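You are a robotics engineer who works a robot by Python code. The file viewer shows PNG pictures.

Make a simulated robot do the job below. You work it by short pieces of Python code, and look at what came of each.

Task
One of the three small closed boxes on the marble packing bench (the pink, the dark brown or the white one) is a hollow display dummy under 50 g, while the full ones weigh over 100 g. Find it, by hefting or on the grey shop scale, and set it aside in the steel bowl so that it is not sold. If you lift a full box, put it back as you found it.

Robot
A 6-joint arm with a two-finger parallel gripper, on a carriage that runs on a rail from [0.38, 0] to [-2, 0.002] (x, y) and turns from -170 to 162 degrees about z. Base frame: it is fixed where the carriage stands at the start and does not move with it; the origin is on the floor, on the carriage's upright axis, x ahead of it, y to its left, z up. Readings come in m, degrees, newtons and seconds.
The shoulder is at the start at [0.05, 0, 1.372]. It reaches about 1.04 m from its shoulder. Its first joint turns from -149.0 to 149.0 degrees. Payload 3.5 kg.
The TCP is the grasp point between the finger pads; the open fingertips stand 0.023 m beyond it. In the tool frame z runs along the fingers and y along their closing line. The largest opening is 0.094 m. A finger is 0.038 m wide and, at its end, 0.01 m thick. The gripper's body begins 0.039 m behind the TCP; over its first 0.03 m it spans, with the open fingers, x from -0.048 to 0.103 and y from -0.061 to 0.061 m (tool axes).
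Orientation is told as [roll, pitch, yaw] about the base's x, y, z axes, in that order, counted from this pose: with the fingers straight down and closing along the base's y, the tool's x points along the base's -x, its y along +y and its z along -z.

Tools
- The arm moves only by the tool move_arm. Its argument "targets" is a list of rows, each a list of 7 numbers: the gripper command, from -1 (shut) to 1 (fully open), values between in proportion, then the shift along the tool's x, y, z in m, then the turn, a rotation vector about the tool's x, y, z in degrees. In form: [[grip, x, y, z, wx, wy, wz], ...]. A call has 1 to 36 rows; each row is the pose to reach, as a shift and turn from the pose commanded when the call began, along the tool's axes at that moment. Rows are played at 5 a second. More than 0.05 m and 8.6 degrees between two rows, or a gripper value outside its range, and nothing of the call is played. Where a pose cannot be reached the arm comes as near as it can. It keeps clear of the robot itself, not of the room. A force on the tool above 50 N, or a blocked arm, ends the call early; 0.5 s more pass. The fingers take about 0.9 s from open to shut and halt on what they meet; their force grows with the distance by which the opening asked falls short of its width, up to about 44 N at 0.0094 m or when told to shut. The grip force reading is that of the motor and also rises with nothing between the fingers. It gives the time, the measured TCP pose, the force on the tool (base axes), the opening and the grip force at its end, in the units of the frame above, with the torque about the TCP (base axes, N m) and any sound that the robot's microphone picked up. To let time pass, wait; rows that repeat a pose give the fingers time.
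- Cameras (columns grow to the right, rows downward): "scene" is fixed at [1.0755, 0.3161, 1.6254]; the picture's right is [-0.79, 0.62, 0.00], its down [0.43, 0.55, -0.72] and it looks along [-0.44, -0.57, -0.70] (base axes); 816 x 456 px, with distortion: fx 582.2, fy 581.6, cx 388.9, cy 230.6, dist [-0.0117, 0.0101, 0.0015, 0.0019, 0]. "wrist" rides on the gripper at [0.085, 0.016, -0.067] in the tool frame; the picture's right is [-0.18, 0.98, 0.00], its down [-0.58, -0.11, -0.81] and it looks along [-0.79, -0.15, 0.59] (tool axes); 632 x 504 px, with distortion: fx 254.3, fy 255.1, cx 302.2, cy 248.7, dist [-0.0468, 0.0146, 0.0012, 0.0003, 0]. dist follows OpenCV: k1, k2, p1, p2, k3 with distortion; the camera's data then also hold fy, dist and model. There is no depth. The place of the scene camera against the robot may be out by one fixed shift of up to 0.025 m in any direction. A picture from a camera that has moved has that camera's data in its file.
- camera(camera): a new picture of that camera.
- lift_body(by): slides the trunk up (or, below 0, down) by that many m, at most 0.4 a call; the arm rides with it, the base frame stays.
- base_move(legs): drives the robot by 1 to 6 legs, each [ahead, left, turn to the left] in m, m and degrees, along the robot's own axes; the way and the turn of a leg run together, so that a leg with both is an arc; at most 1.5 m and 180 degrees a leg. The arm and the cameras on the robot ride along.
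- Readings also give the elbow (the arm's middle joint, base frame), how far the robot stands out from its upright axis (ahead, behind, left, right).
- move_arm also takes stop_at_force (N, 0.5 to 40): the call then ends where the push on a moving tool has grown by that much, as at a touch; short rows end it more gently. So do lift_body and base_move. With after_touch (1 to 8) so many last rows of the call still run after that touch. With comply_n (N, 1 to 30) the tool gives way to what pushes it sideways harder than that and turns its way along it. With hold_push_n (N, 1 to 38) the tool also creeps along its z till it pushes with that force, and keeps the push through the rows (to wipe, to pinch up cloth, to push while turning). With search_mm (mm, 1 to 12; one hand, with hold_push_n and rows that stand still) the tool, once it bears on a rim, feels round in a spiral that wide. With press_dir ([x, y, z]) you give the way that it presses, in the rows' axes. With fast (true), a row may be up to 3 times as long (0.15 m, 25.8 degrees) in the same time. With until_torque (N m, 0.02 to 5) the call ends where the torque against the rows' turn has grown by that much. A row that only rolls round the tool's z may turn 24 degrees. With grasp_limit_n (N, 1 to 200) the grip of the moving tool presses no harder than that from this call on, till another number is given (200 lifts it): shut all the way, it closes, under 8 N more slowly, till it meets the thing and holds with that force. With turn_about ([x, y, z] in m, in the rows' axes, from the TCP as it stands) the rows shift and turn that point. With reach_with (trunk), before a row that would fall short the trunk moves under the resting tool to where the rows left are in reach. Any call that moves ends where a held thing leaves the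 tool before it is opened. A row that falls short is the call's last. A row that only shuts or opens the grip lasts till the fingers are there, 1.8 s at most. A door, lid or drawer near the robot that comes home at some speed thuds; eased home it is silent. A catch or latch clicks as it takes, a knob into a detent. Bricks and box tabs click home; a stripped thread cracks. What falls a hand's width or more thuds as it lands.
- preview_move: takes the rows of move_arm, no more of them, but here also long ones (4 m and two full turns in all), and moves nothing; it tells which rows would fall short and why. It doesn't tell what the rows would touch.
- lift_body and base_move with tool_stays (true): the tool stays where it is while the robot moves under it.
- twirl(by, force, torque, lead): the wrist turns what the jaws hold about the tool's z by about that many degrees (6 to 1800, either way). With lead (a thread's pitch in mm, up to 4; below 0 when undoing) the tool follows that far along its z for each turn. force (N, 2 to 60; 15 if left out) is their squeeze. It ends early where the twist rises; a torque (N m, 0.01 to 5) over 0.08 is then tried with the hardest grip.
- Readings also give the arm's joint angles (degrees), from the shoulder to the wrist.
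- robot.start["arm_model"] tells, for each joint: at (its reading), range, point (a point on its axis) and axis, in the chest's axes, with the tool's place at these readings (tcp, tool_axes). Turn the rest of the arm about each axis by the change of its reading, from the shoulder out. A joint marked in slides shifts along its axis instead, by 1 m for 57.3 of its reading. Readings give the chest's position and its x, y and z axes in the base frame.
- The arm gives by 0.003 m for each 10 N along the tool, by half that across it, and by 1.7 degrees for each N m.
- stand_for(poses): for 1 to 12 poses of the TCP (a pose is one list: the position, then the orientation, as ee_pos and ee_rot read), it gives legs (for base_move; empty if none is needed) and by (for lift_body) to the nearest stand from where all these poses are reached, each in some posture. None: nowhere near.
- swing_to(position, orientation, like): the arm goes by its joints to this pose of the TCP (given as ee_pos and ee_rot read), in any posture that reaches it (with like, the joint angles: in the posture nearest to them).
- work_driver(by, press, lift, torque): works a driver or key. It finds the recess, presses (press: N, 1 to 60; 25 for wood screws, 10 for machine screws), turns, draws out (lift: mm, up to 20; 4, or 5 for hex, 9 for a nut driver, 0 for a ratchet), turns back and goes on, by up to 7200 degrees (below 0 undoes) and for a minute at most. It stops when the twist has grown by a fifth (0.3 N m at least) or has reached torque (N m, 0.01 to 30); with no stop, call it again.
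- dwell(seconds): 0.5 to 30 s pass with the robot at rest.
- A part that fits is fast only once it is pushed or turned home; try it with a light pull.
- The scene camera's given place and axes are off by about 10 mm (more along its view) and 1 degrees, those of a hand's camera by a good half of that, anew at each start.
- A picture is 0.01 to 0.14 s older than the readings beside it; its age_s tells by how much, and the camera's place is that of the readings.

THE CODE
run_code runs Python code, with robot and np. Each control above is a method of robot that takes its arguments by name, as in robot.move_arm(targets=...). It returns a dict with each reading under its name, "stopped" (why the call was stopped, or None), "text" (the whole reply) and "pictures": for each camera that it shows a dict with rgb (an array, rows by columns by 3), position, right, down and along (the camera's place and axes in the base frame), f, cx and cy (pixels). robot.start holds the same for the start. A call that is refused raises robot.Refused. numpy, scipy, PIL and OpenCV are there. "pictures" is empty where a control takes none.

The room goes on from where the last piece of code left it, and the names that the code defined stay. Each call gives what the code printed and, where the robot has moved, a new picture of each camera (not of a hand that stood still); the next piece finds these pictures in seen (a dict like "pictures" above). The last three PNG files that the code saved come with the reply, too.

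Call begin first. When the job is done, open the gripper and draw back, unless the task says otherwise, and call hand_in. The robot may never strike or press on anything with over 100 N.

Request:
begin()

```text
The code runs in /workdir/runs/start0.
t: 0.0
ee_pos: [0.6189, 0.0998, 1.1997]
ee_rot: [0.0, 0.0, 0.0]
ft_force: [0.8, 0.1, -0.9]
ft_torque: [0.02, 0.01, 0.05]
gripper_width: 0.0939
grasp_force: 0.1
joint angles: [-10.1, 0.0, 5.1, 5.1, 0.0, -90.0, 10.1]
elbow: [0.5178, 0.0827, 1.3699]
trunk travel left (down, up): [-0.897, 0.073]
robot x, y, heading: [-0.0008, 0.0008, -0.2]
stands out: [0.666, 2.21, 0.235, 0.218]
chest position: [-0.0002, -0.0008, 1.3724]
chest axes: [[1.0, 0.0, 0.0], [0.0, 1.0, 0.0], [0.0, 0.0, 1.0]]
at 0 s; pictures: scene, wrist
```

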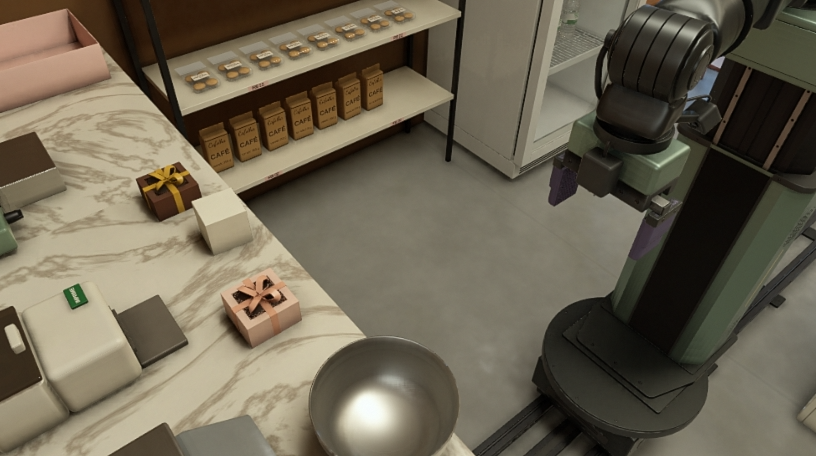

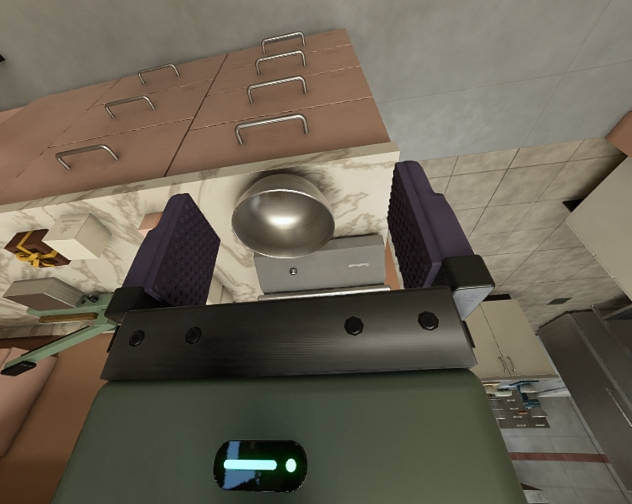

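```python
import cv2, json
from PIL import Image
s=robot.start
for k,v in s.items():
    if k not in('pictures',): print(k, v if k!='text' else '')
for c,p in s['pictures'].items():
    print(c,{k:v for k,v in p.items() if k!='rgb'})
    Image.fromarray(p['rgb']).resize((p['rgb'].shape[1]*2,p['rgb'].shape[0]*2),Image.LANCZOS).save(c+'0.png')
```

```text
stopped None
text 
t 0.0
ee_pos [0.6189, 0.0998, 1.1997]
ee_rot [0.0, 0.0, 0.0]
ft_force [0.8, 0.1, -0.9]
ft_torque [0.02, 0.01, 0.05]
gripper_width 0.0939
grasp_force 0.1
joint angles [-10.1, 0.0, 5.1, 5.1, 0.0, -90.0, 10.1]
elbow [0.5178, 0.0827, 1.3699]
trunk travel left (down, up) [-0.897, 0.073]
robot x, y, heading [-0.0008, 0.0008, -0.2]
stands out [0.666, 2.21, 0.235, 0.218]
chest position [-0.0002, -0.0008, 1.3724]
chest axes [[1.0, 0.0, 0.0], [0.0, 1.0, 0.0], [0.0, 0.0, 1.0]]
arm_model {'at': [-10.06, 0.0, 5.07, 5.07, 0.0, -90.0, 10.06], 'range': [[-147.0, 147.0], [0.0, 0.0], [0.0, 14.0], [0.0, 14.0], [-164.0, 164.0], [-115.0, 115.0], [-172.0, 172.0]], 'point': [[0.05, 0.0, -0.11], [0.05, 0.0, 0.0], [0.4129, 0.0644, 0.0], [0.5198, 0.0834, 0.0], [0.5198, 0.0834, 0.0], [0.6182, 0.1008, 0.0], [0.6182, 0.1008, -0.065]], 'axis': [[0.0, 0.0, -1.0], [0.0, 0.0, 0.0], [0.9846, 0.1747, 0.0], [0.9846, 0.1747, 0.0], [0.9846, 0.1747, 0.0], [0.1747, -0.9846, 0.0001], [0.0, -0.0001, -1.0]], 'slides': [False, False, True, True, False, False, False], 'tcp': [0.6182, 0.1008, -0.172], 'tool_axes': [[-1.0, -0.0001, 0.0], [0.0, 1.0, -0.0001], [0.0, -0.0001, -1.0]]}
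scene {'position': array([1.0755, 0.3161, 1.6254]), 'right': array([-0.7868,  0.6172,  0.    ]), 'down': array([ 0.4294,  0.5474, -0.7183]), 'along': array([-0.4433, -0.5652, -0.6957]), 'f': 582.2, 'cx': 388.9, 'cy': 230.6, 'fy': 581.6, 'dist': array([-0.0117,  0.0101,  0.0015,  0.0019,  0.    ]), 'model': 'radial', 'age_s': 0.078}
wrist {'position': array([0.534 , 0.118 , 1.2689]), 'right': array([ 1.814e-01,  9.834e-01, -8.000e-04]), 'down': array([ 0.5823, -0.1067,  0.806 ]), 'along': array([ 0.7925, -0.1466, -0.592 ]), 'f': 254.3, 'cx': 302.2, 'cy': 248.7, 'fy': 255.1, 'dist': array([-0.0468,  0.0146,  0.0012,  0.0003,  0.    ]), 'model': 'radial', 'age_s': 0.045}
at 0 s; pictures: scene0.png, wrist0.png
```

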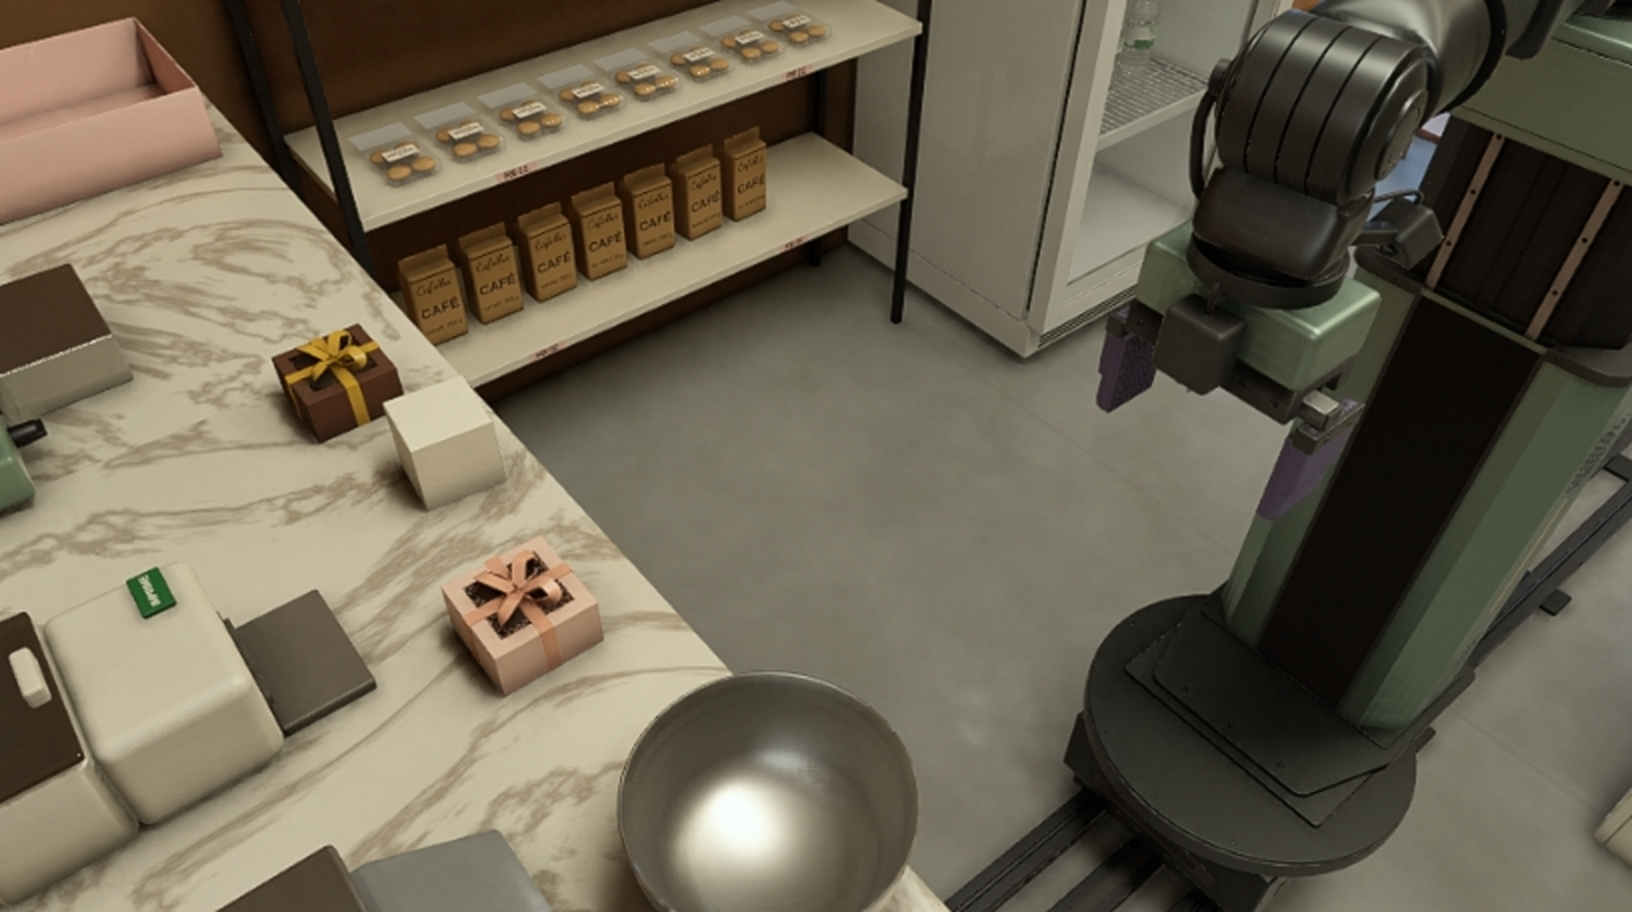

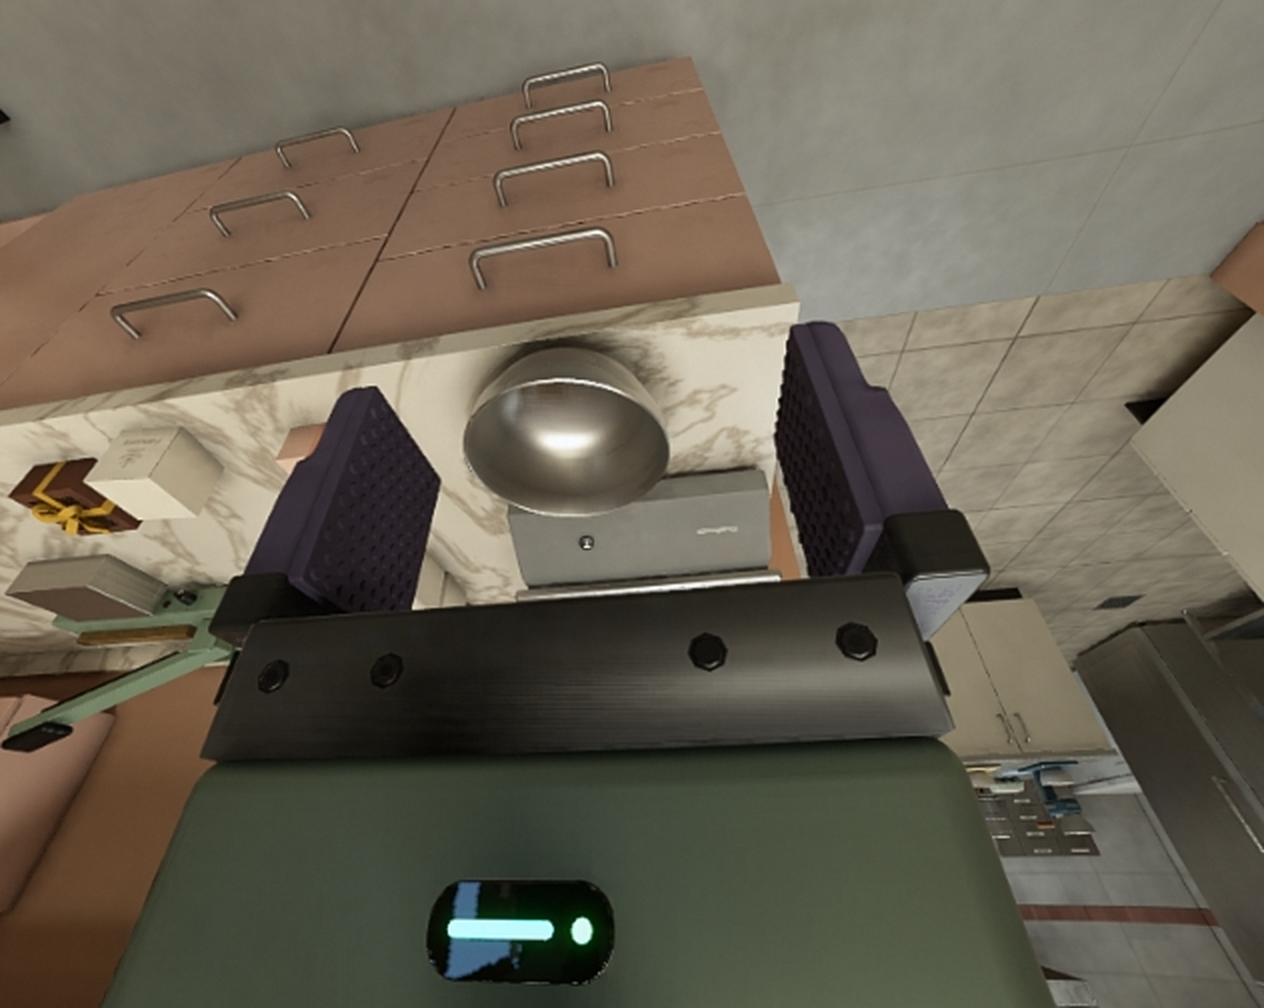

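```python
from scipy.spatial.transform import Rotation as Rot
def KD(p): return np.array([[p['f'],0,p['cx']],[0,p['fy'],p['cy']],[0,0,1.]]), np.array(p['dist'],float)
def ray(p,uv):
    K,D=KD(p)
    x,y=cv2.undistortPointsIter(np.array([[uv]],float),K,D,None,None,(3,50,1e-9)).ravel()
    d=x*np.array(p['right'])+y*np.array(p['down'])+np.array(p['along'])
    return np.array(p['position']), d/np.linalg.norm(d)
def onz(p,uv,z):
    o,d=ray(p,uv); return o+d*(z-o[2])/d[2]
def proj(p,X):
    K,D=KD(p); X=np.atleast_2d(X)
    R=np.array([p['right'],p['down'],p['along']])
    c=(X-np.array(p['position']))@R.T
    return cv2.projectPoints(c,np.zeros(3),np.zeros(3),K,D)[0].reshape(-1,2)
def tri(*obs):
    A=np.zeros((3,3));b=np.zeros(3);rs=[]
    for p,uv in obs:
        o,d=ray(p,uv);M=np.eye(3)-np.outer(d,d);A+=M;b+=M@o;rs.append((o,M))
    X=np.linalg.solve(A,b)
    return X.round(4),[round(float(np.linalg.norm(M@(X-o))),4) for o,M in rs]
def crop(p,x0,y0,x1,y1,k,name,grid=True):
    im=Image.fromarray(p['rgb'][y0:y1,x0:x1]).resize(((x1-x0)*k,(y1-y0)*k),Image.BICUBIC)
    a=np.array(im).copy()
    if grid:
        st=10 if (x1-x0)<170 else 20
        for x in range((x0//st+1)*st,x1,st):
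            X=int((x-x0+.5)*k);cv2.line(a,(X,0),(X,8),(255,0,0),1);cv2.putText(a,str(x),(X-12,22),0,0.4,(255,0,0),1)
        for y in range((y0//st+1)*st,y1,st):
            Y=int((y-y0+.5)*k);cv2.line(a,(0,Y),(8,Y),(255,0,0),1);cv2.putText(a,str(y),(10,Y+4),0,0.4,(255,0,0),1)
    Image.fromarray(a).save(name)
S0=s['pictures']['scene'];W0=s['pictures']['wrist']
h=lambda u,v:((u-.5)/2,(v-.5)/2)
print(tri((S0,h(495,420)),(W0,h(165,482))))
print(tri((S0,h(505,481)),(W0,h(180,427))))
print(tri((S0,h(428,509)),(W0,h(222,468))))
print(tri((S0,h(414,449)),(W0,h(195,515))))
print(tri((S0,h(461,376)),(W0,h(85,480))))
crop(S0,120,140,320,360,5,'a.png');crop(W0,0,180,180,330,6,'b.png')
```

```text
(array([ 0.8244, -0.3763,  0.981 ]), [0.0105, 0.0105])
(array([ 0.8212, -0.3939,  0.9033]), [0.0042, 0.0042])
(array([ 0.8895, -0.4041,  0.9026]), [0.0049, 0.0049])
(array([ 0.8871, -0.4023,  0.9713]), [0.0063, 0.0063])
(array([ 0.8143, -0.4635,  0.9706]), [0.0064, 0.0064])
at 0 s; pictures: a.png, b.png
```

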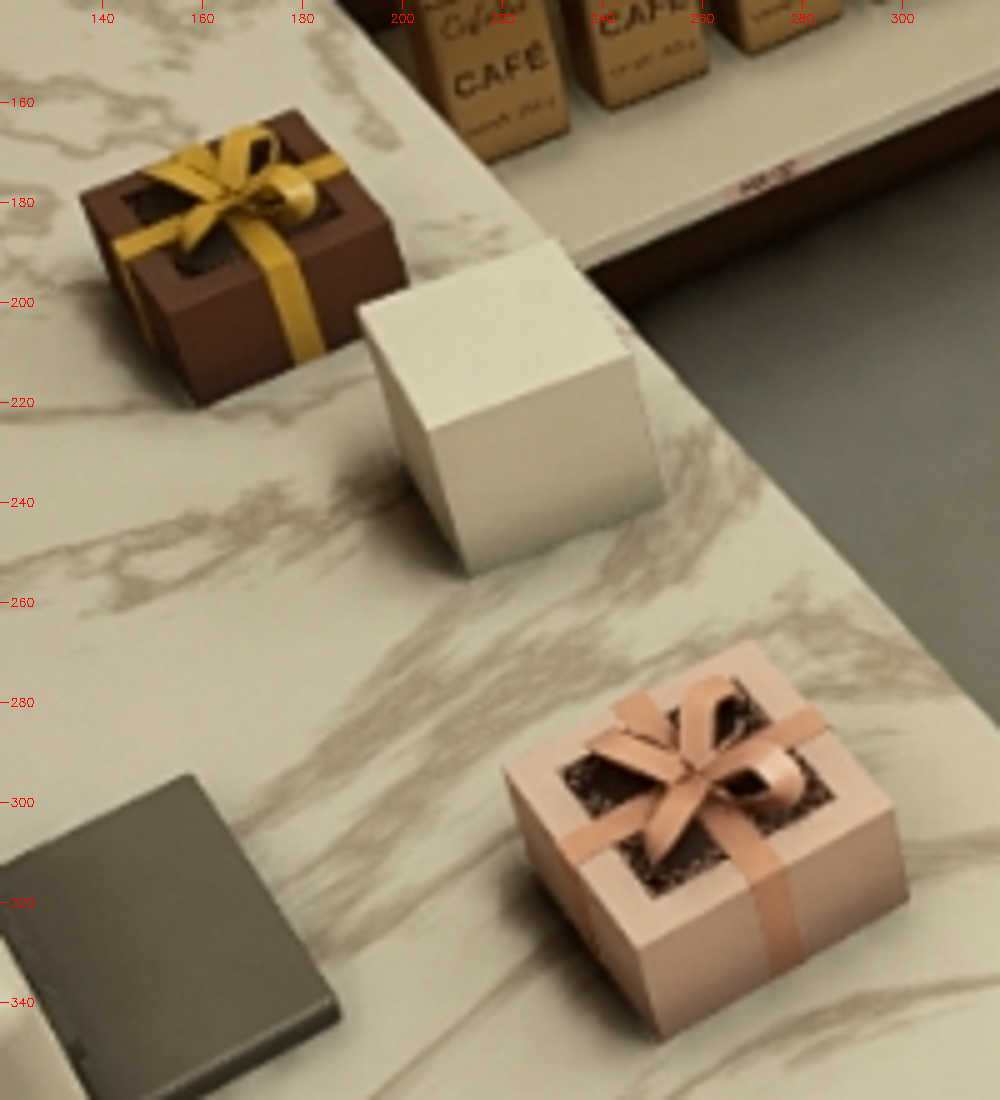

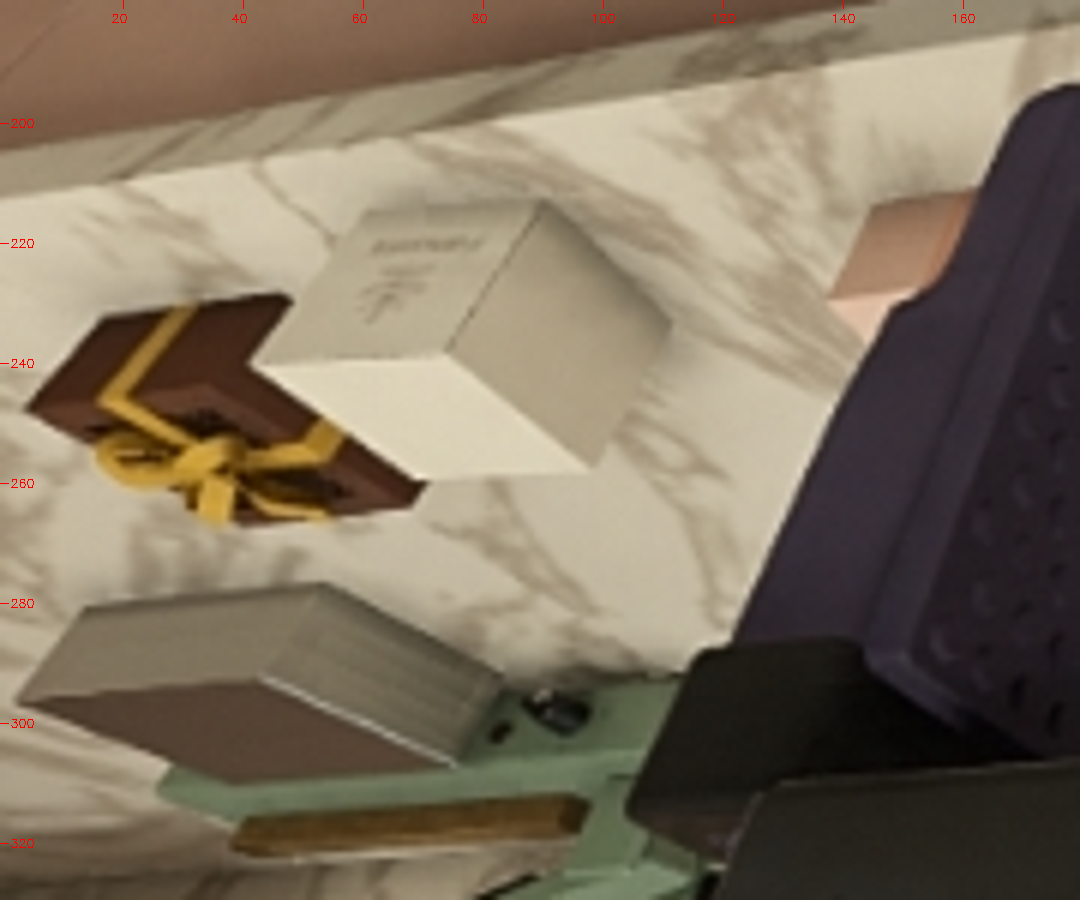

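```python
c5=lambda u,v:(120+u/5-.5,140+v/5-.5)
for n,pts,z in [('white bot',[(470,577),(665,500)],.9),('white top',[(358,308),(555,238),(632,352),(432,430)],.97),
 ('pink bot',[(663,1040),(910,898)],.9),('pink top',[(502,770),(750,640),(895,805),(640,948)],.945),
 ('brown bot',[(200,408),(410,285)],.9),('brown top',[(80,193),(295,110),(390,218),(175,313)],.945)]:
    print(n,[onz(S0,c5(*q),z).round(3).tolist() for q in pts])
for z in (.96,.98,1.0):
    print(z,[onz(S0,h(*q),z).round(3).tolist() for q in [(618,800),(770,672),(917,800)]],[onz(W0,h(*q),z).round(3).tolist() for q in [(464,440),(566,377),(670,450),(570,517)]])
print('edge',[onz(S0,h(*q),.9).round(3).tolist() for q in [(300,200),(730,670),(945,905)]])
for i in range(3):
    r=robot.dwell(seconds=2); print(r['text'])
```

```text
white bot [[0.888, -0.412, 0.9], [0.817, -0.404, 0.9]]
white top [[0.88, -0.483, 0.97], [0.809, -0.475, 0.97], [0.816, -0.405, 0.97], [0.886, -0.411, 0.97]]
pink bot [[0.927, -0.202, 0.9], [0.841, -0.202, 0.9]]
pink top [[0.928, -0.287, 0.945], [0.842, -0.287, 0.945], [0.841, -0.202, 0.945], [0.926, -0.202, 0.945]]
brown bot [[0.928, -0.552, 0.9], [0.837, -0.569, 0.9]]
brown top [[0.926, -0.639, 0.945], [0.842, -0.637, 0.945], [0.841, -0.553, 0.945], [0.925, -0.551, 0.945]]
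0.96 [[0.921, -0.045, 0.96], [0.785, -0.063, 0.96], [0.772, 0.071, 0.96]] [[0.839, -0.066, 0.96], [0.786, 0.04, 0.96], [0.886, 0.113, 0.96], [0.975, -0.002, 0.96]]
0.98 [[0.926, -0.034, 0.98], [0.794, -0.052, 0.98], [0.781, 0.079, 0.98]] [[0.819, -0.054, 0.98], [0.77, 0.045, 0.98], [0.863, 0.113, 0.98], [0.946, 0.006, 0.98]]
1.0 [[0.93, -0.023, 1.0], [0.803, -0.041, 1.0], [0.791, 0.086, 1.0]] [[0.8, -0.043, 1.0], [0.754, 0.051, 1.0], [0.84, 0.114, 1.0], [0.918, 0.014, 1.0]]
edge [[0.782, -0.968, 0.9], [0.782, -0.118, 0.9], [0.782, 0.115, 0.9]]
t: 2.0
ee_pos: [0.6189, 0.0998, 1.1997]
ee_rot: [0.0, 0.0, 0.0]
ft_force: [-0.8, -0.9, -0.1]
mean force: [-0.05, -0.12, -0.16]
ft_torque: [0.03, 0.0, 0.0]
gripper_width: 0.0939
grasp_force: 0.0
joint angles: [-10.1, 0.0, 5.1, 5.1, 0.0, -90.0, 10.1]
elbow: [0.5178, 0.0827, 1.3699]
trunk travel left (down, up): [-0.897, 0.073]
robot x, y, heading: [-0.0008, 0.0008, -0.2]
stands out: [0.666, 2.21, 0.235, 0.218]
chest position: [-0.0002, -0.0008, 1.3724]
chest axes: [[1.0, 0.0, 0.0], [0.0, 1.0, 0.0], [0.0, 0.0, 1.0]]
t: 4.0
ee_pos: [0.6189, 0.0998, 1.1997]
ee_rot: [0.0, 0.0, 0.0]
ft_force: [-0.5, 0.4, -0.4]
mean force: [-0.13, 0.05, -0.04]
ft_torque: [0.03, -0.01, 0.03]
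gripper_width: 0.0939
grasp_force: 0.0
joint angles: [-10.1, 0.0, 5.1, 5.1, 0.0, -90.0, 10.1]
elbow: [0.5178, 0.0827, 1.3699]
trunk travel left (down, up): [-0.897, 0.073]
robot x, y, heading: [-0.0008, 0.0008, -0.2]
stands out: [0.666, 2.21, 0.235, 0.218]
chest position: [-0.0002, -0.0008, 1.3724]
chest axes: [[1.0, 0.0, 0.0], [0.0, 1.0, 0.0], [0.0, 0.0, 1.0]]
t: 6.0
ee_pos: [0.6189, 0.0998, 1.1997]
ee_rot: [0.0, 0.0, 0.0]
ft_force: [0.9, -0.2, 0.1]
mean force: [-0.01, 0.07, 0.1]
ft_torque: [0.01, -0.02, 0.03]
gripper_width: 0.0939
grasp_force: 0.0
joint angles: [-10.1, 0.0, 5.1, 5.1, 0.0, -90.0, 10.1]
elbow: [0.5178, 0.0827, 1.3699]
trunk travel left (down, up): [-0.897, 0.073]
robot x, y, heading: [-0.0008, 0.0008, -0.2]
stands out: [0.666, 2.21, 0.235, 0.218]
chest position: [-0.0002, -0.0008, 1.3724]
chest axes: [[1.0, 0.0, 0.0], [0.0, 1.0, 0.0], [0.0, 0.0, 1.0]]
at 6 s; pictures: scene, wrist
```

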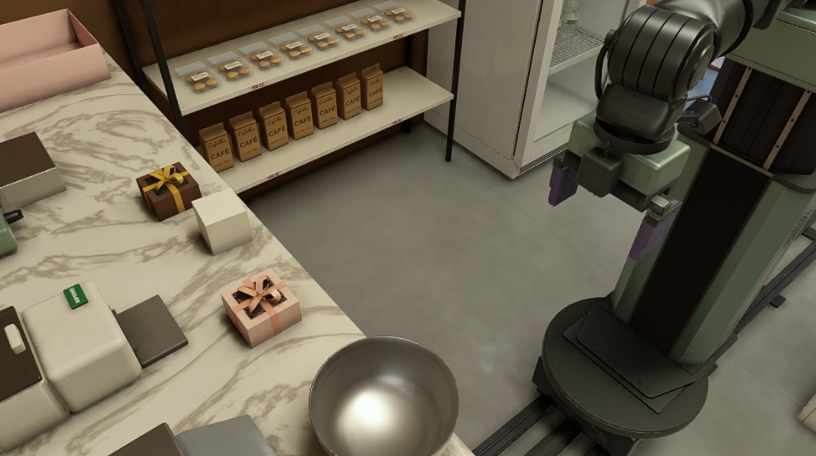

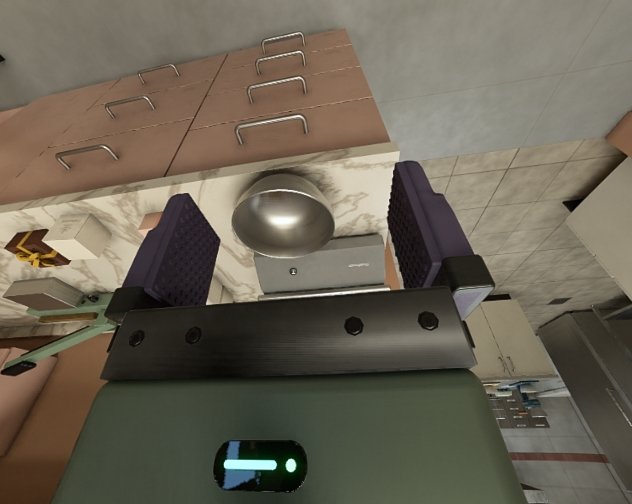

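```python
R0=np.diag([-1.,1,-1])
def Rof(rpy): return Rot.from_euler('xyz',rpy,degrees=True).as_matrix()@R0
last={}
def upd(r):
    last.update({k:v for k,v in r.items() if k!='pictures'}); return r
def brief(r):
    print({k:r.get(k) for k in ('stopped','t','ee_pos','ee_rot','ft_force','mean force','gripper_width','grasp_force','joint angles') if k in r})
    for l in r['text'].split('\n'):
        if not any(l.startswith(k) for k in ('t:','ee_','ft_','mean force','gripper_w','grasp_f','joint a','elbow','trunk tr','robot x','stands out','chest')): print('   >',l)
def rows_to(pos,rpy,g,step=0.03,astep=6,hold=1):
    p0=np.array(last['ee_pos']);Ra=Rof(last['ee_rot']);Rb=Rof(rpy)
    d=Ra.T@(np.array(pos)-p0); w=np.degrees(Rot.from_matrix(Ra.T@Rb).as_rotvec())
    n=max(1,int(np.ceil(np.linalg.norm(d)/step)),int(np.ceil(np.linalg.norm(w)/astep)))
    rows=[[g,*(d*i/n),*(w*i/n)] for i in range(1,n+1)]
    rows+= [rows[-1]]*hold
    return [[float(x) for x in r] for r in rows]
def goto(pos,rpy,g,step=0.03,astep=6,hold=1,**kw):
    r=upd(robot.move_arm(targets=rows_to(pos,rpy,g,step,astep,hold),**kw)); brief(r); return r
r=upd(robot.base_move(legs=[[0.24,0,0]])); print(r['text'])
print(robot.preview_move(targets=rows_to([0.86,-0.245,1.14],[0,0,0],1))['text'])
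```

```text
t: 8.2
ee_pos: [0.8548, 0.1004, 1.2009]
ee_rot: [0.0, 0.0, -0.1]
ft_force: [-0.5, -0.4, -0.5]
ft_torque: [0.04, -0.02, 0.01]
gripper_width: 0.0939
grasp_force: 0.1
joint angles: [-10.1, 0.0, 5.1, 5.1, 0.0, -90.0, 10.1]
elbow: [0.7561, 0.0827, 1.3732]
trunk travel left (down, up): [-0.897, 0.073]
robot x, y, heading: [0.2355, -0.0014, -0.0]
stands out: [0.666, 2.446, 0.235, 0.219]
chest position: [0.2369, -0.0002, 1.3719]
chest axes: [[1.0, -0.0014, 0.0002], [0.0014, 1.0, 0.0], [-0.0002, 0.0, 1.0]]
would fall short: row 1, 2, 3, 4, 5, 6, 7, 8, 9, 10, 11, 12, 13 (row 1: the arm can't take that pose from this posture; short by 0.02 m and 0.0 degrees; no clear posture reaches the last pose from here; with reach_with the robot looks for a place from which the rows are in reach)
at 8 s; pictures: scene, wrist
```

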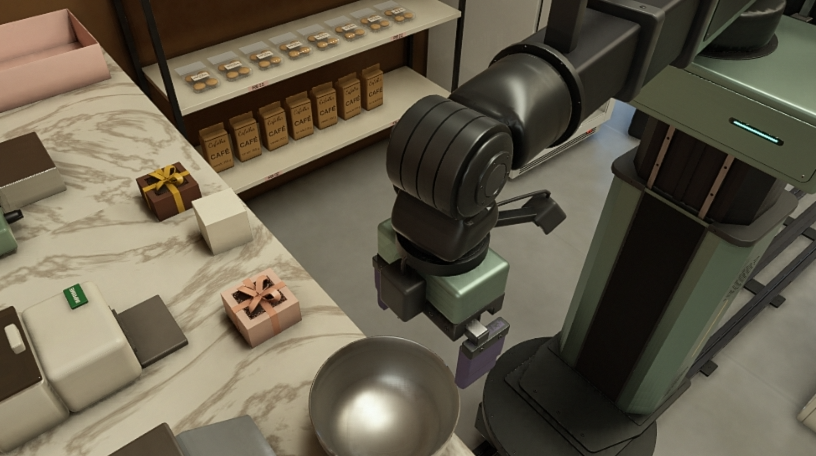

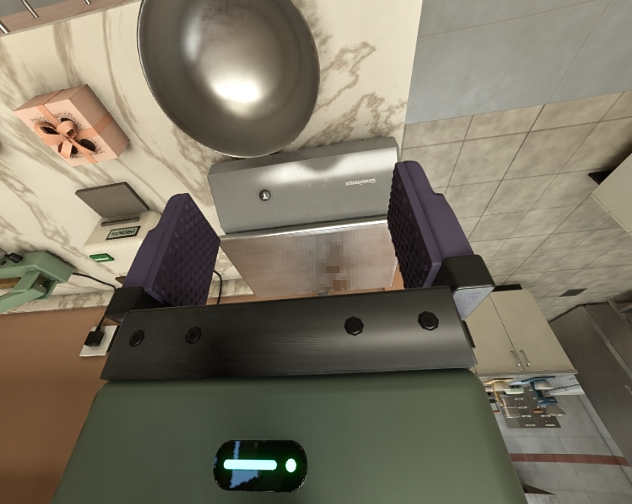

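```python
W1=seen['wrist'];S1=seen['scene']
z=last['ee_pos'][2]
for tgt in ([0.86,-0.245,z],[0.8548,0.1004,z-0.01],[0.8548,0.1004,z-0.03],[0.8548,0.1004,z-0.06],[0.8548,0.1004,z+0.03],[0.884,-0.595,z]):
    print(tgt, robot.preview_move(targets=rows_to(tgt,[0,0,0],1))['text'])
```

```text
[0.86, -0.245, 1.2009] every row is in reach
[0.8548, 0.1004, 1.1909] would fall short: row 1, 2 (row 1: the arm can't take that pose from this posture; short by 0.01 m and 0.0 degrees; no clear posture reaches the last pose from here; with reach_with the robot looks for a place from which the rows are in reach)
[0.8548, 0.1004, 1.1709] would fall short: row 1, 2, 3 (row 1: the arm can't take that pose from this posture; short by 0.015 m and 0.0 degrees; no clear posture reaches the last pose from here; with reach_with the robot looks for a place from which the rows are in reach)
[0.8548, 0.1004, 1.1409] would fall short: row 1, 2, 3, 4 (row 1: the arm can't take that pose from this posture; short by 0.02 m and 0.0 degrees; no clear posture reaches the last pose from here; with reach_with the robot looks for a place from which the rows are in reach)
[0.8548, 0.1004, 1.2309] would fall short: row 1, 2, 3 (row 1: the arm can't take that pose from this posture; short by 0.015 m and 0.0 degrees; no clear posture reaches the last pose from here; with reach_with the robot looks for a place from which the rows are in reach)
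[0.884, -0.595, 1.2009] every row is in reach
at 8 s; pictures: scene, wrist
```

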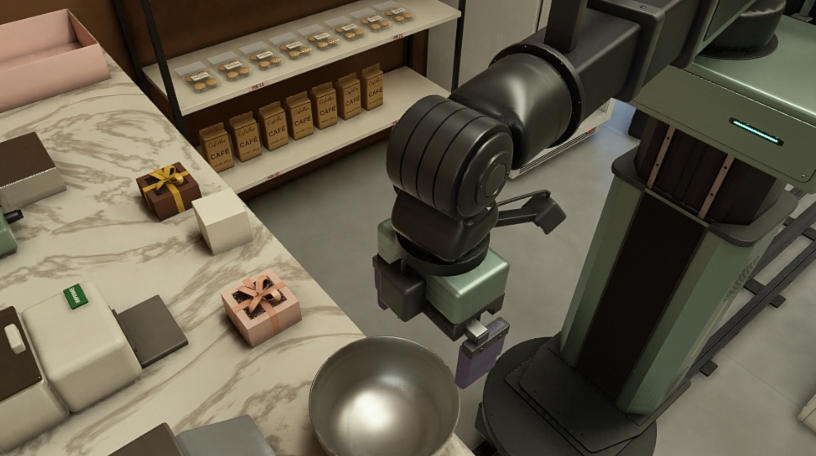

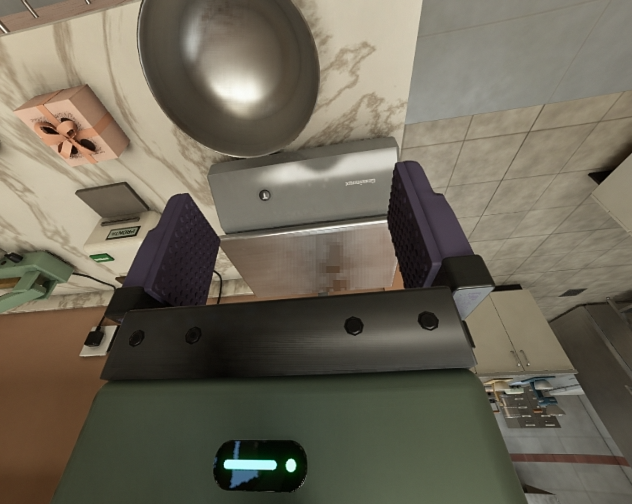

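```python
def lvl(x,y,yaw,g,**kw): return goto([x,y,last['ee_pos'][2]],[0,0,yaw],g,**kw)
def toz(z,**kw):
    r=upd(robot.lift_body(by=float(z-last['ee_pos'][2]),**kw)); brief(r); return r
views={}
def snap(name):
    r=robot.camera(camera='wrist'); p=dict(r['pictures']['wrist']); p['ee_pos']=list(last['ee_pos']); p['ee_rot']=list(last['ee_rot']); views[name]=p; return p
lvl(0.86,-0.245,0,1)
snap('p_hi')
toz(1.08)
snap('p_mid')
Image.fromarray(views['p_hi']['rgb']).resize((1264,1008),Image.BICUBIC).save('a.png')
Image.fromarray(views['p_mid']['rgb']).resize((1264,1008),Image.BICUBIC).save('b.png')
```

```text
{'stopped': None, 't': 11.2, 'ee_pos': [0.8587, -0.2466, 1.2007], 'ee_rot': [0.0, 0.0, -0.1], 'ft_force': [-0.5, -0.2, -0.4], 'gripper_width': 0.0939, 'grasp_force': 0.0, 'joint angles': [23.1, 0.0, 6.4, 6.4, 0.0, -90.0, -23.1]}
   > joints allow a turn about the tool's z of: [190.0, -140.0]
{'stopped': None, 't': 12.9, 'ee_pos': [0.8591, -0.2461, 1.0781], 'ee_rot': [0.0, 0.0, -0.1], 'ft_force': [0.4, 0.3, 0.8], 'gripper_width': 0.0939, 'grasp_force': 0.1, 'joint angles': [23.1, 0.0, 6.4, 6.4, 0.0, -90.0, -23.1]}
at 13 s; pictures: scene, wrist, a.png, b.png
```

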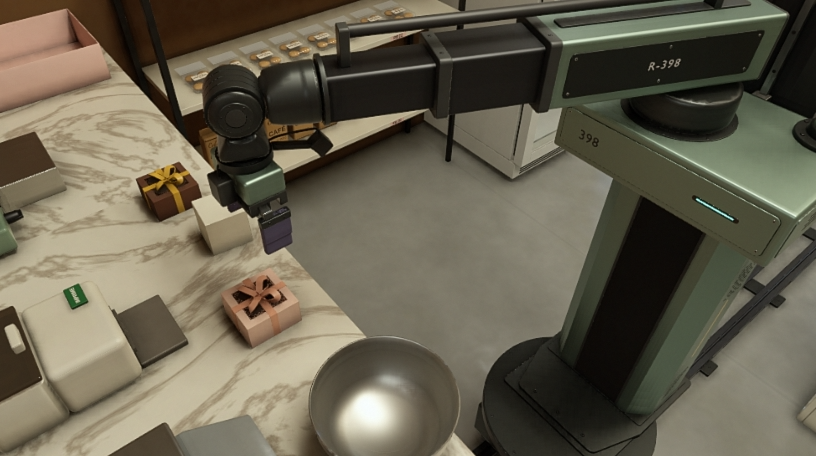

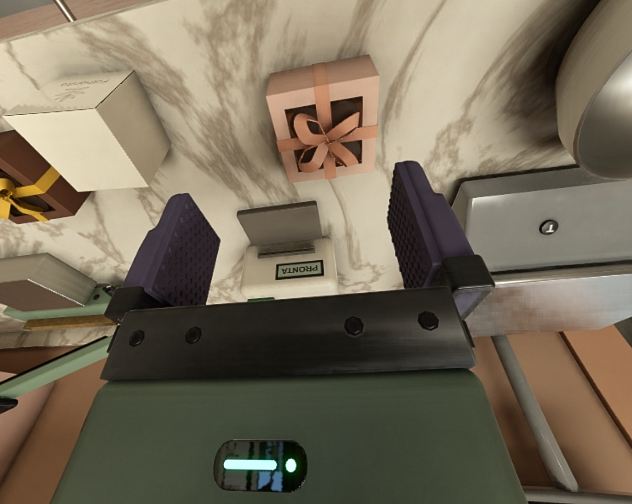

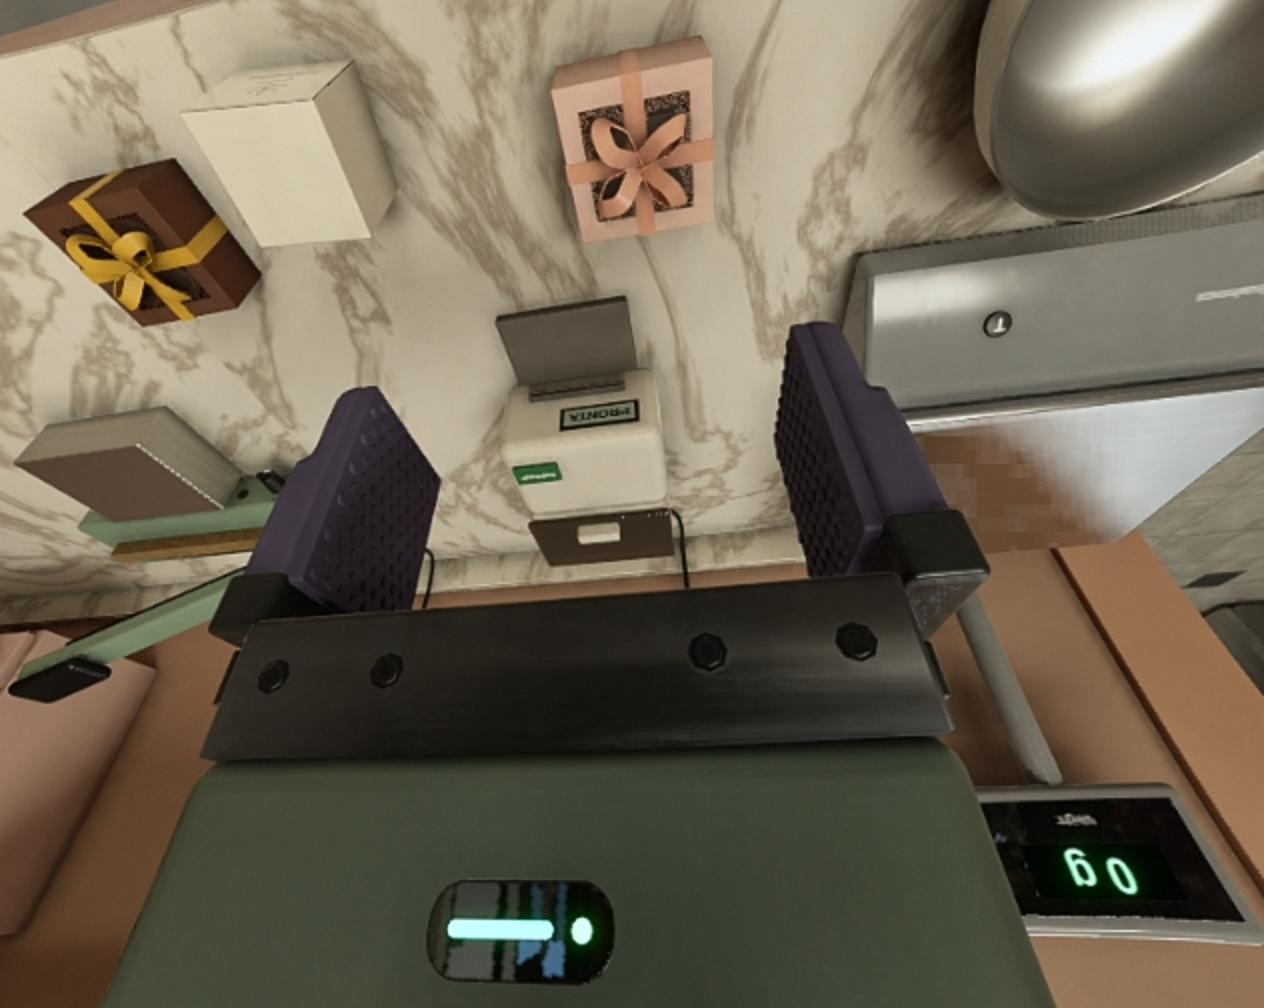

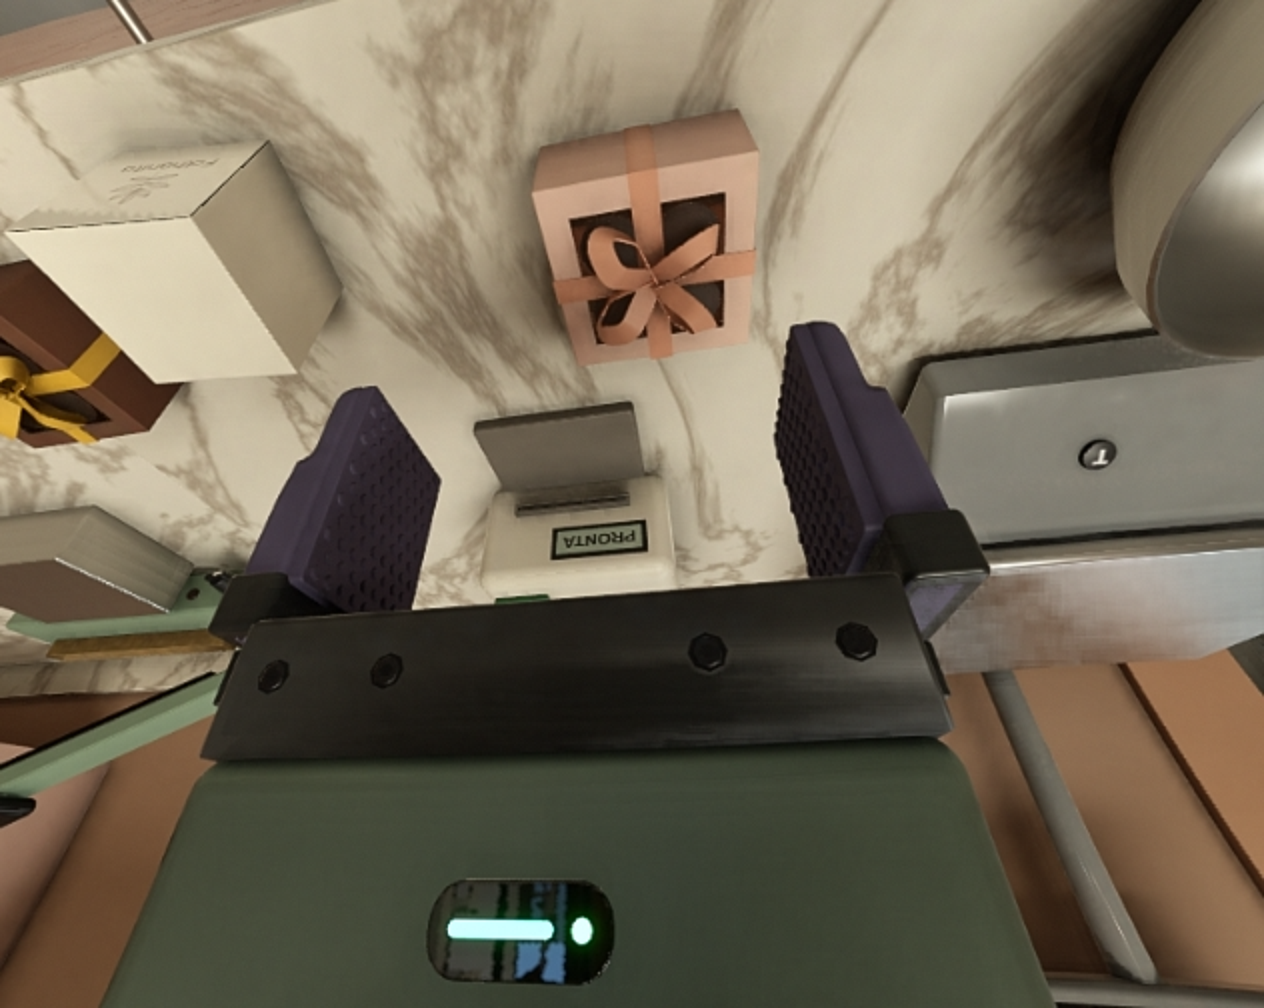

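```python
A=views['p_hi'];B=views['p_mid']
pa=[(551,90),(713,57),(714,222),(583,243),(555,68),(701,36)]
pb=[(531,192),(759,150),(749,343),(578,365),(540,147),(738,110)]
for a,b in zip(pa,pb): print('pink',tri((A,h(*a)),(B,h(*b))))
wa=[(181,112),(313,98),(371,237),(261,247),(353,60),(396,190)]
wb=[(5,232),(191,216),(296,373),(156,382),(268,141),(342,290)]
for a,b in zip(wa,wb): print('white',tri((A,h(*a)),(B,h(*b))))
print(B['position'],B['ee_pos'],A['position'],A['ee_pos'])
# overlay nominal finger geometry
Rt=Rof(B['ee_rot']);P=np.array(B['ee_pos'])
im=np.array(Image.fromarray(B['rgb']).resize((1896,1512),Image.BICUBIC)).copy()
for sy in(-1,1):
    pts=[P+Rt@np.array([x,sy*y,zz]) for x,y,zz in[(.019,.047,.023),(-.019,.047,.023),(-.019,.047,-.02),(.019,.047,-.02),(.019,.047,.023),(.019,.057,.023),(.019,.057,-.02)]]
    q=(proj(B,np.array(pts))*3+1).astype(np.int32); cv2.polylines(im,[q],False,(0,255,0),1)
Image.fromarray(im[400:1100,250:1600]).save('a.png')
```

```text
pink (array([ 0.8532, -0.2714,  0.9408]), [0.0004, 0.0004])
pink (array([ 0.8563, -0.1862,  0.9352]), [0.0, 0.0])
pink (array([ 0.9388, -0.1882,  0.9408]), [0.0001, 0.0001])
pink (array([ 0.9372, -0.2727,  0.9403]), [0.0002, 0.0002])
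pink (array([ 0.8557, -0.2732,  0.8874]), [0.0002, 0.0002])
pink (array([ 0.8554, -0.1874,  0.8941]), [0.0002, 0.0002])
white (array([ 0.8182, -0.4496,  0.9704]), [0.0005, 0.0005])
white (array([ 0.8266, -0.3823,  0.969 ]), [0.0004, 0.0004])
white (array([ 0.8945, -0.3911,  0.9694]), [0.0006, 0.0006])
white (array([ 0.887 , -0.4611,  0.9678]), [0.0005, 0.0005])
white (array([ 0.8267, -0.384 ,  0.9004]), [0.0004, 0.0004])
white (array([ 0.8979, -0.3966,  0.8957]), [0.0001, 0.0001])
[ 0.7751 -0.2285  1.1461] [0.8591, -0.2461, 1.0781] [ 0.7767 -0.2279  1.2676] [0.8587, -0.2466, 1.2007]
at 13 s; pictures: a.png
```

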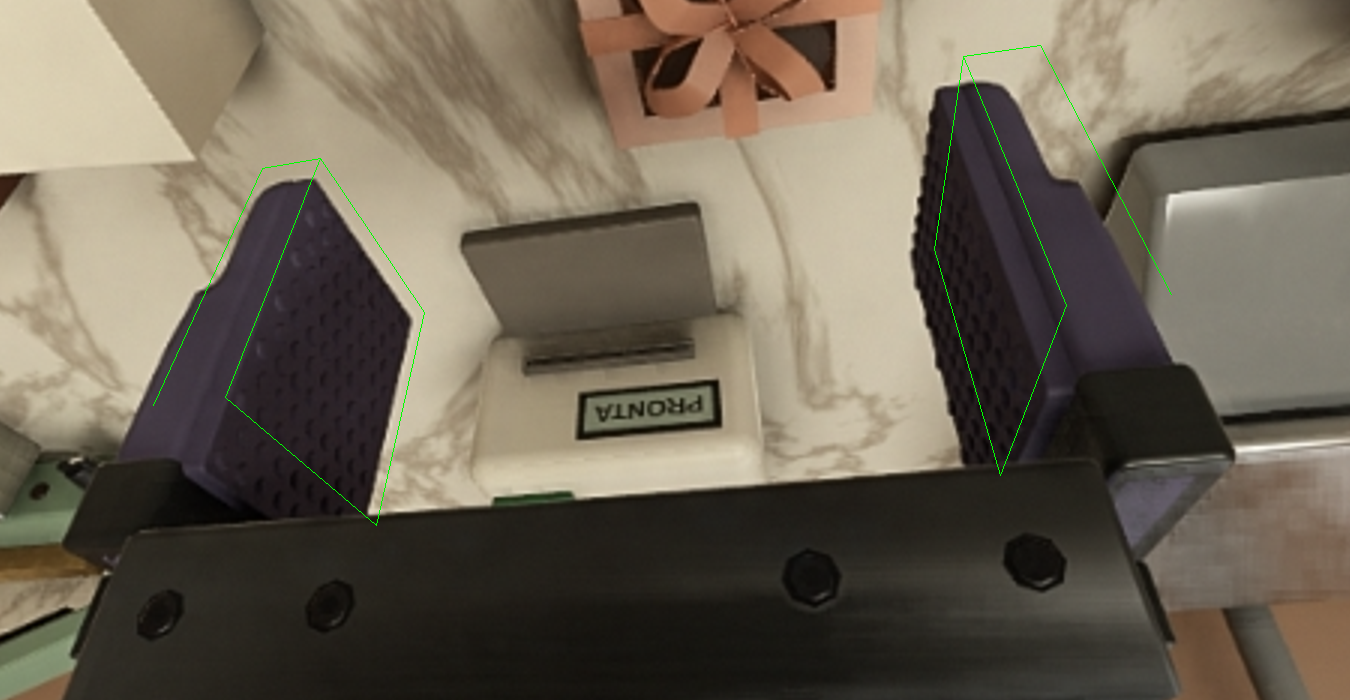

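```python
lvl(0.895,-0.228,0,1); snap('y0')
lvl(0.895,-0.228,-60,1); snap('y-60')
lvl(0.895,-0.228,-120,1); snap('y-120')
lvl(0.895,-0.228,0,1); snap('y0b')
lvl(0.895,-0.228,60,1); snap('y60')
lvl(0.895,-0.228,120,1); snap('y120')
lvl(0.895,-0.228,0,1); snap('y0c')
ims=[views[k]['rgb'][:330] for k in('y0','y-60','y-120','y0b','y60','y120')]
Image.fromarray(np.vstack([np.hstack(ims[:2]),np.hstack(ims[2:4]),np.hstack(ims[4:])])).save('a.png')
for k,v in views.items(): print(k,v['ee_pos'],v['ee_rot'],(Rof(v['ee_rot']).T@(v['position']-v['ee_pos'])).round(4),(Rof(v['ee_rot']).T@v['along']).round(4))
```

```text
{'stopped': None, 't': 14.2, 'ee_pos': [0.8943, -0.227, 1.0791], 'ee_rot': [0.0, 0.0, -0.1], 'ft_force': [0.3, -0.2, -0.6], 'gripper_width': 0.0939, 'grasp_force': 0.1, 'joint angles': [20.4, 0.0, 7.1, 7.1, 0.0, -90.0, -20.4]}
   > joints allow a turn about the tool's z of: [190.0, -150.0]
{'stopped': None, 't': 16.6, 'ee_pos': [0.8946, -0.2274, 1.0791], 'ee_rot': [-0.3, 0.0, -59.9], 'ft_force': [0.5, -0.4, -0.7], 'gripper_width': 0.0939, 'grasp_force': 0.0, 'joint angles': [20.4, 0.0, 7.2, 7.2, -0.1, -90.1, 39.4]}
   > joints allow a turn about the tool's z of: [0.0, 0.0]
{'stopped': None, 't': 19.2, 'ee_pos': [0.896, -0.229, 1.0791], 'ee_rot': [0.0, 0.4, -120.0], 'ft_force': [-0.3, -0.7, -0.4], 'gripper_width': 0.0939, 'grasp_force': 0.1, 'joint angles': [20.6, 0.0, 7.2, 7.2, 0.4, -89.9, 99.4]}
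   > joints allow a turn about the tool's z of: [70.0, -270.0]
{'stopped': None, 't': 23.8, 'ee_pos': [0.8955, -0.2286, 1.0797], 'ee_rot': [-0.3, 0.0, 0.2], 'ft_force': [-0.5, -0.5, -0.5], 'gripper_width': 0.0939, 'grasp_force': 0.0, 'joint angles': [20.4, 0.0, 7.1, 7.1, -0.2, -89.8, -20.7]}
   > joints allow a turn about the tool's z of: [190.0, -150.0]
{'stopped': None, 't': 26.1, 'ee_pos': [0.8955, -0.2271, 1.0794], 'ee_rot': [-0.1, -0.2, 60.1], 'ft_force': [0.5, -0.3, 0.0], 'gripper_width': 0.0939, 'grasp_force': 0.0, 'joint angles': [20.5, 0.0, 7.1, 7.1, 0.1, -89.8, -80.7]}
   > joints allow a turn about the tool's z of: [250.0, -90.0]
{'stopped': None, 't': 28.4, 'ee_pos': [0.8932, -0.2276, 1.0785], 'ee_rot': [0.3, 0.0, 119.7], 'ft_force': [-0.2, 0.9, 0.8], 'gripper_width': 0.0939, 'grasp_force': 0.0, 'joint angles': [20.4, 0.0, 7.1, 7.1, -0.3, -90.2, -140.2]}
   > joints allow a turn about the tool's z of: [310.0, -30.0]
{'stopped': None, 't': 32.7, 'ee_pos': [0.8954, -0.2293, 1.0785], 'ee_rot': [0.1, 0.1, 0.4], 'ft_force': [-0.4, -0.2, -0.1], 'gripper_width': 0.0939, 'grasp_force': 0.0, 'joint angles': [20.5, 0.0, 7.2, 7.2, 0.0, -90.1, -20.9]}
   > joints allow a turn about the tool's z of: [190.0, -150.0]
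p_hi [0.8587, -0.2466, 1.2007] [0.0, 0.0, -0.1] [ 0.082   0.0186 -0.0669] [-0.7929 -0.1473  0.5913]
p_mid [0.8591, -0.2461, 1.0781] [0.0, 0.0, -0.1] [ 0.084   0.0175 -0.068 ] [-0.7933 -0.148   0.5906]
y0 [0.8943, -0.227, 1.0791] [0.0, 0.0, -0.1] [ 0.0826  0.0165 -0.0677] [-0.7924 -0.1486  0.5917]
y-60 [0.8946, -0.2274, 1.0791] [-0.3, 0.0, -59.9] [ 0.0847  0.0174 -0.0689] [-0.7922 -0.146   0.5925]
y-120 [0.896, -0.229, 1.0791] [0.0, 0.4, -120.0] [ 0.0861  0.0152 -0.068 ] [-0.7927 -0.1498  0.591 ]
y0b [0.8955, -0.2286, 1.0797] [-0.3, 0.0, 0.2] [ 0.084   0.0174 -0.0672] [-0.7927 -0.1489  0.5912]
y60 [0.8955, -0.2271, 1.0794] [-0.1, -0.2, 60.1] [ 0.0836  0.0173 -0.069 ] [-0.7916 -0.149   0.5926]
y120 [0.8932, -0.2276, 1.0785] [0.3, 0.0, 119.7] [ 0.085   0.0138 -0.0701] [-0.7913 -0.1485  0.593 ]
y0c [0.8954, -0.2293, 1.0785] [0.1, 0.1, 0.4] [ 0.0837  0.0174 -0.0691] [-0.7925 -0.1511  0.5908]
at 33 s; pictures: scene, wrist, a.png
```

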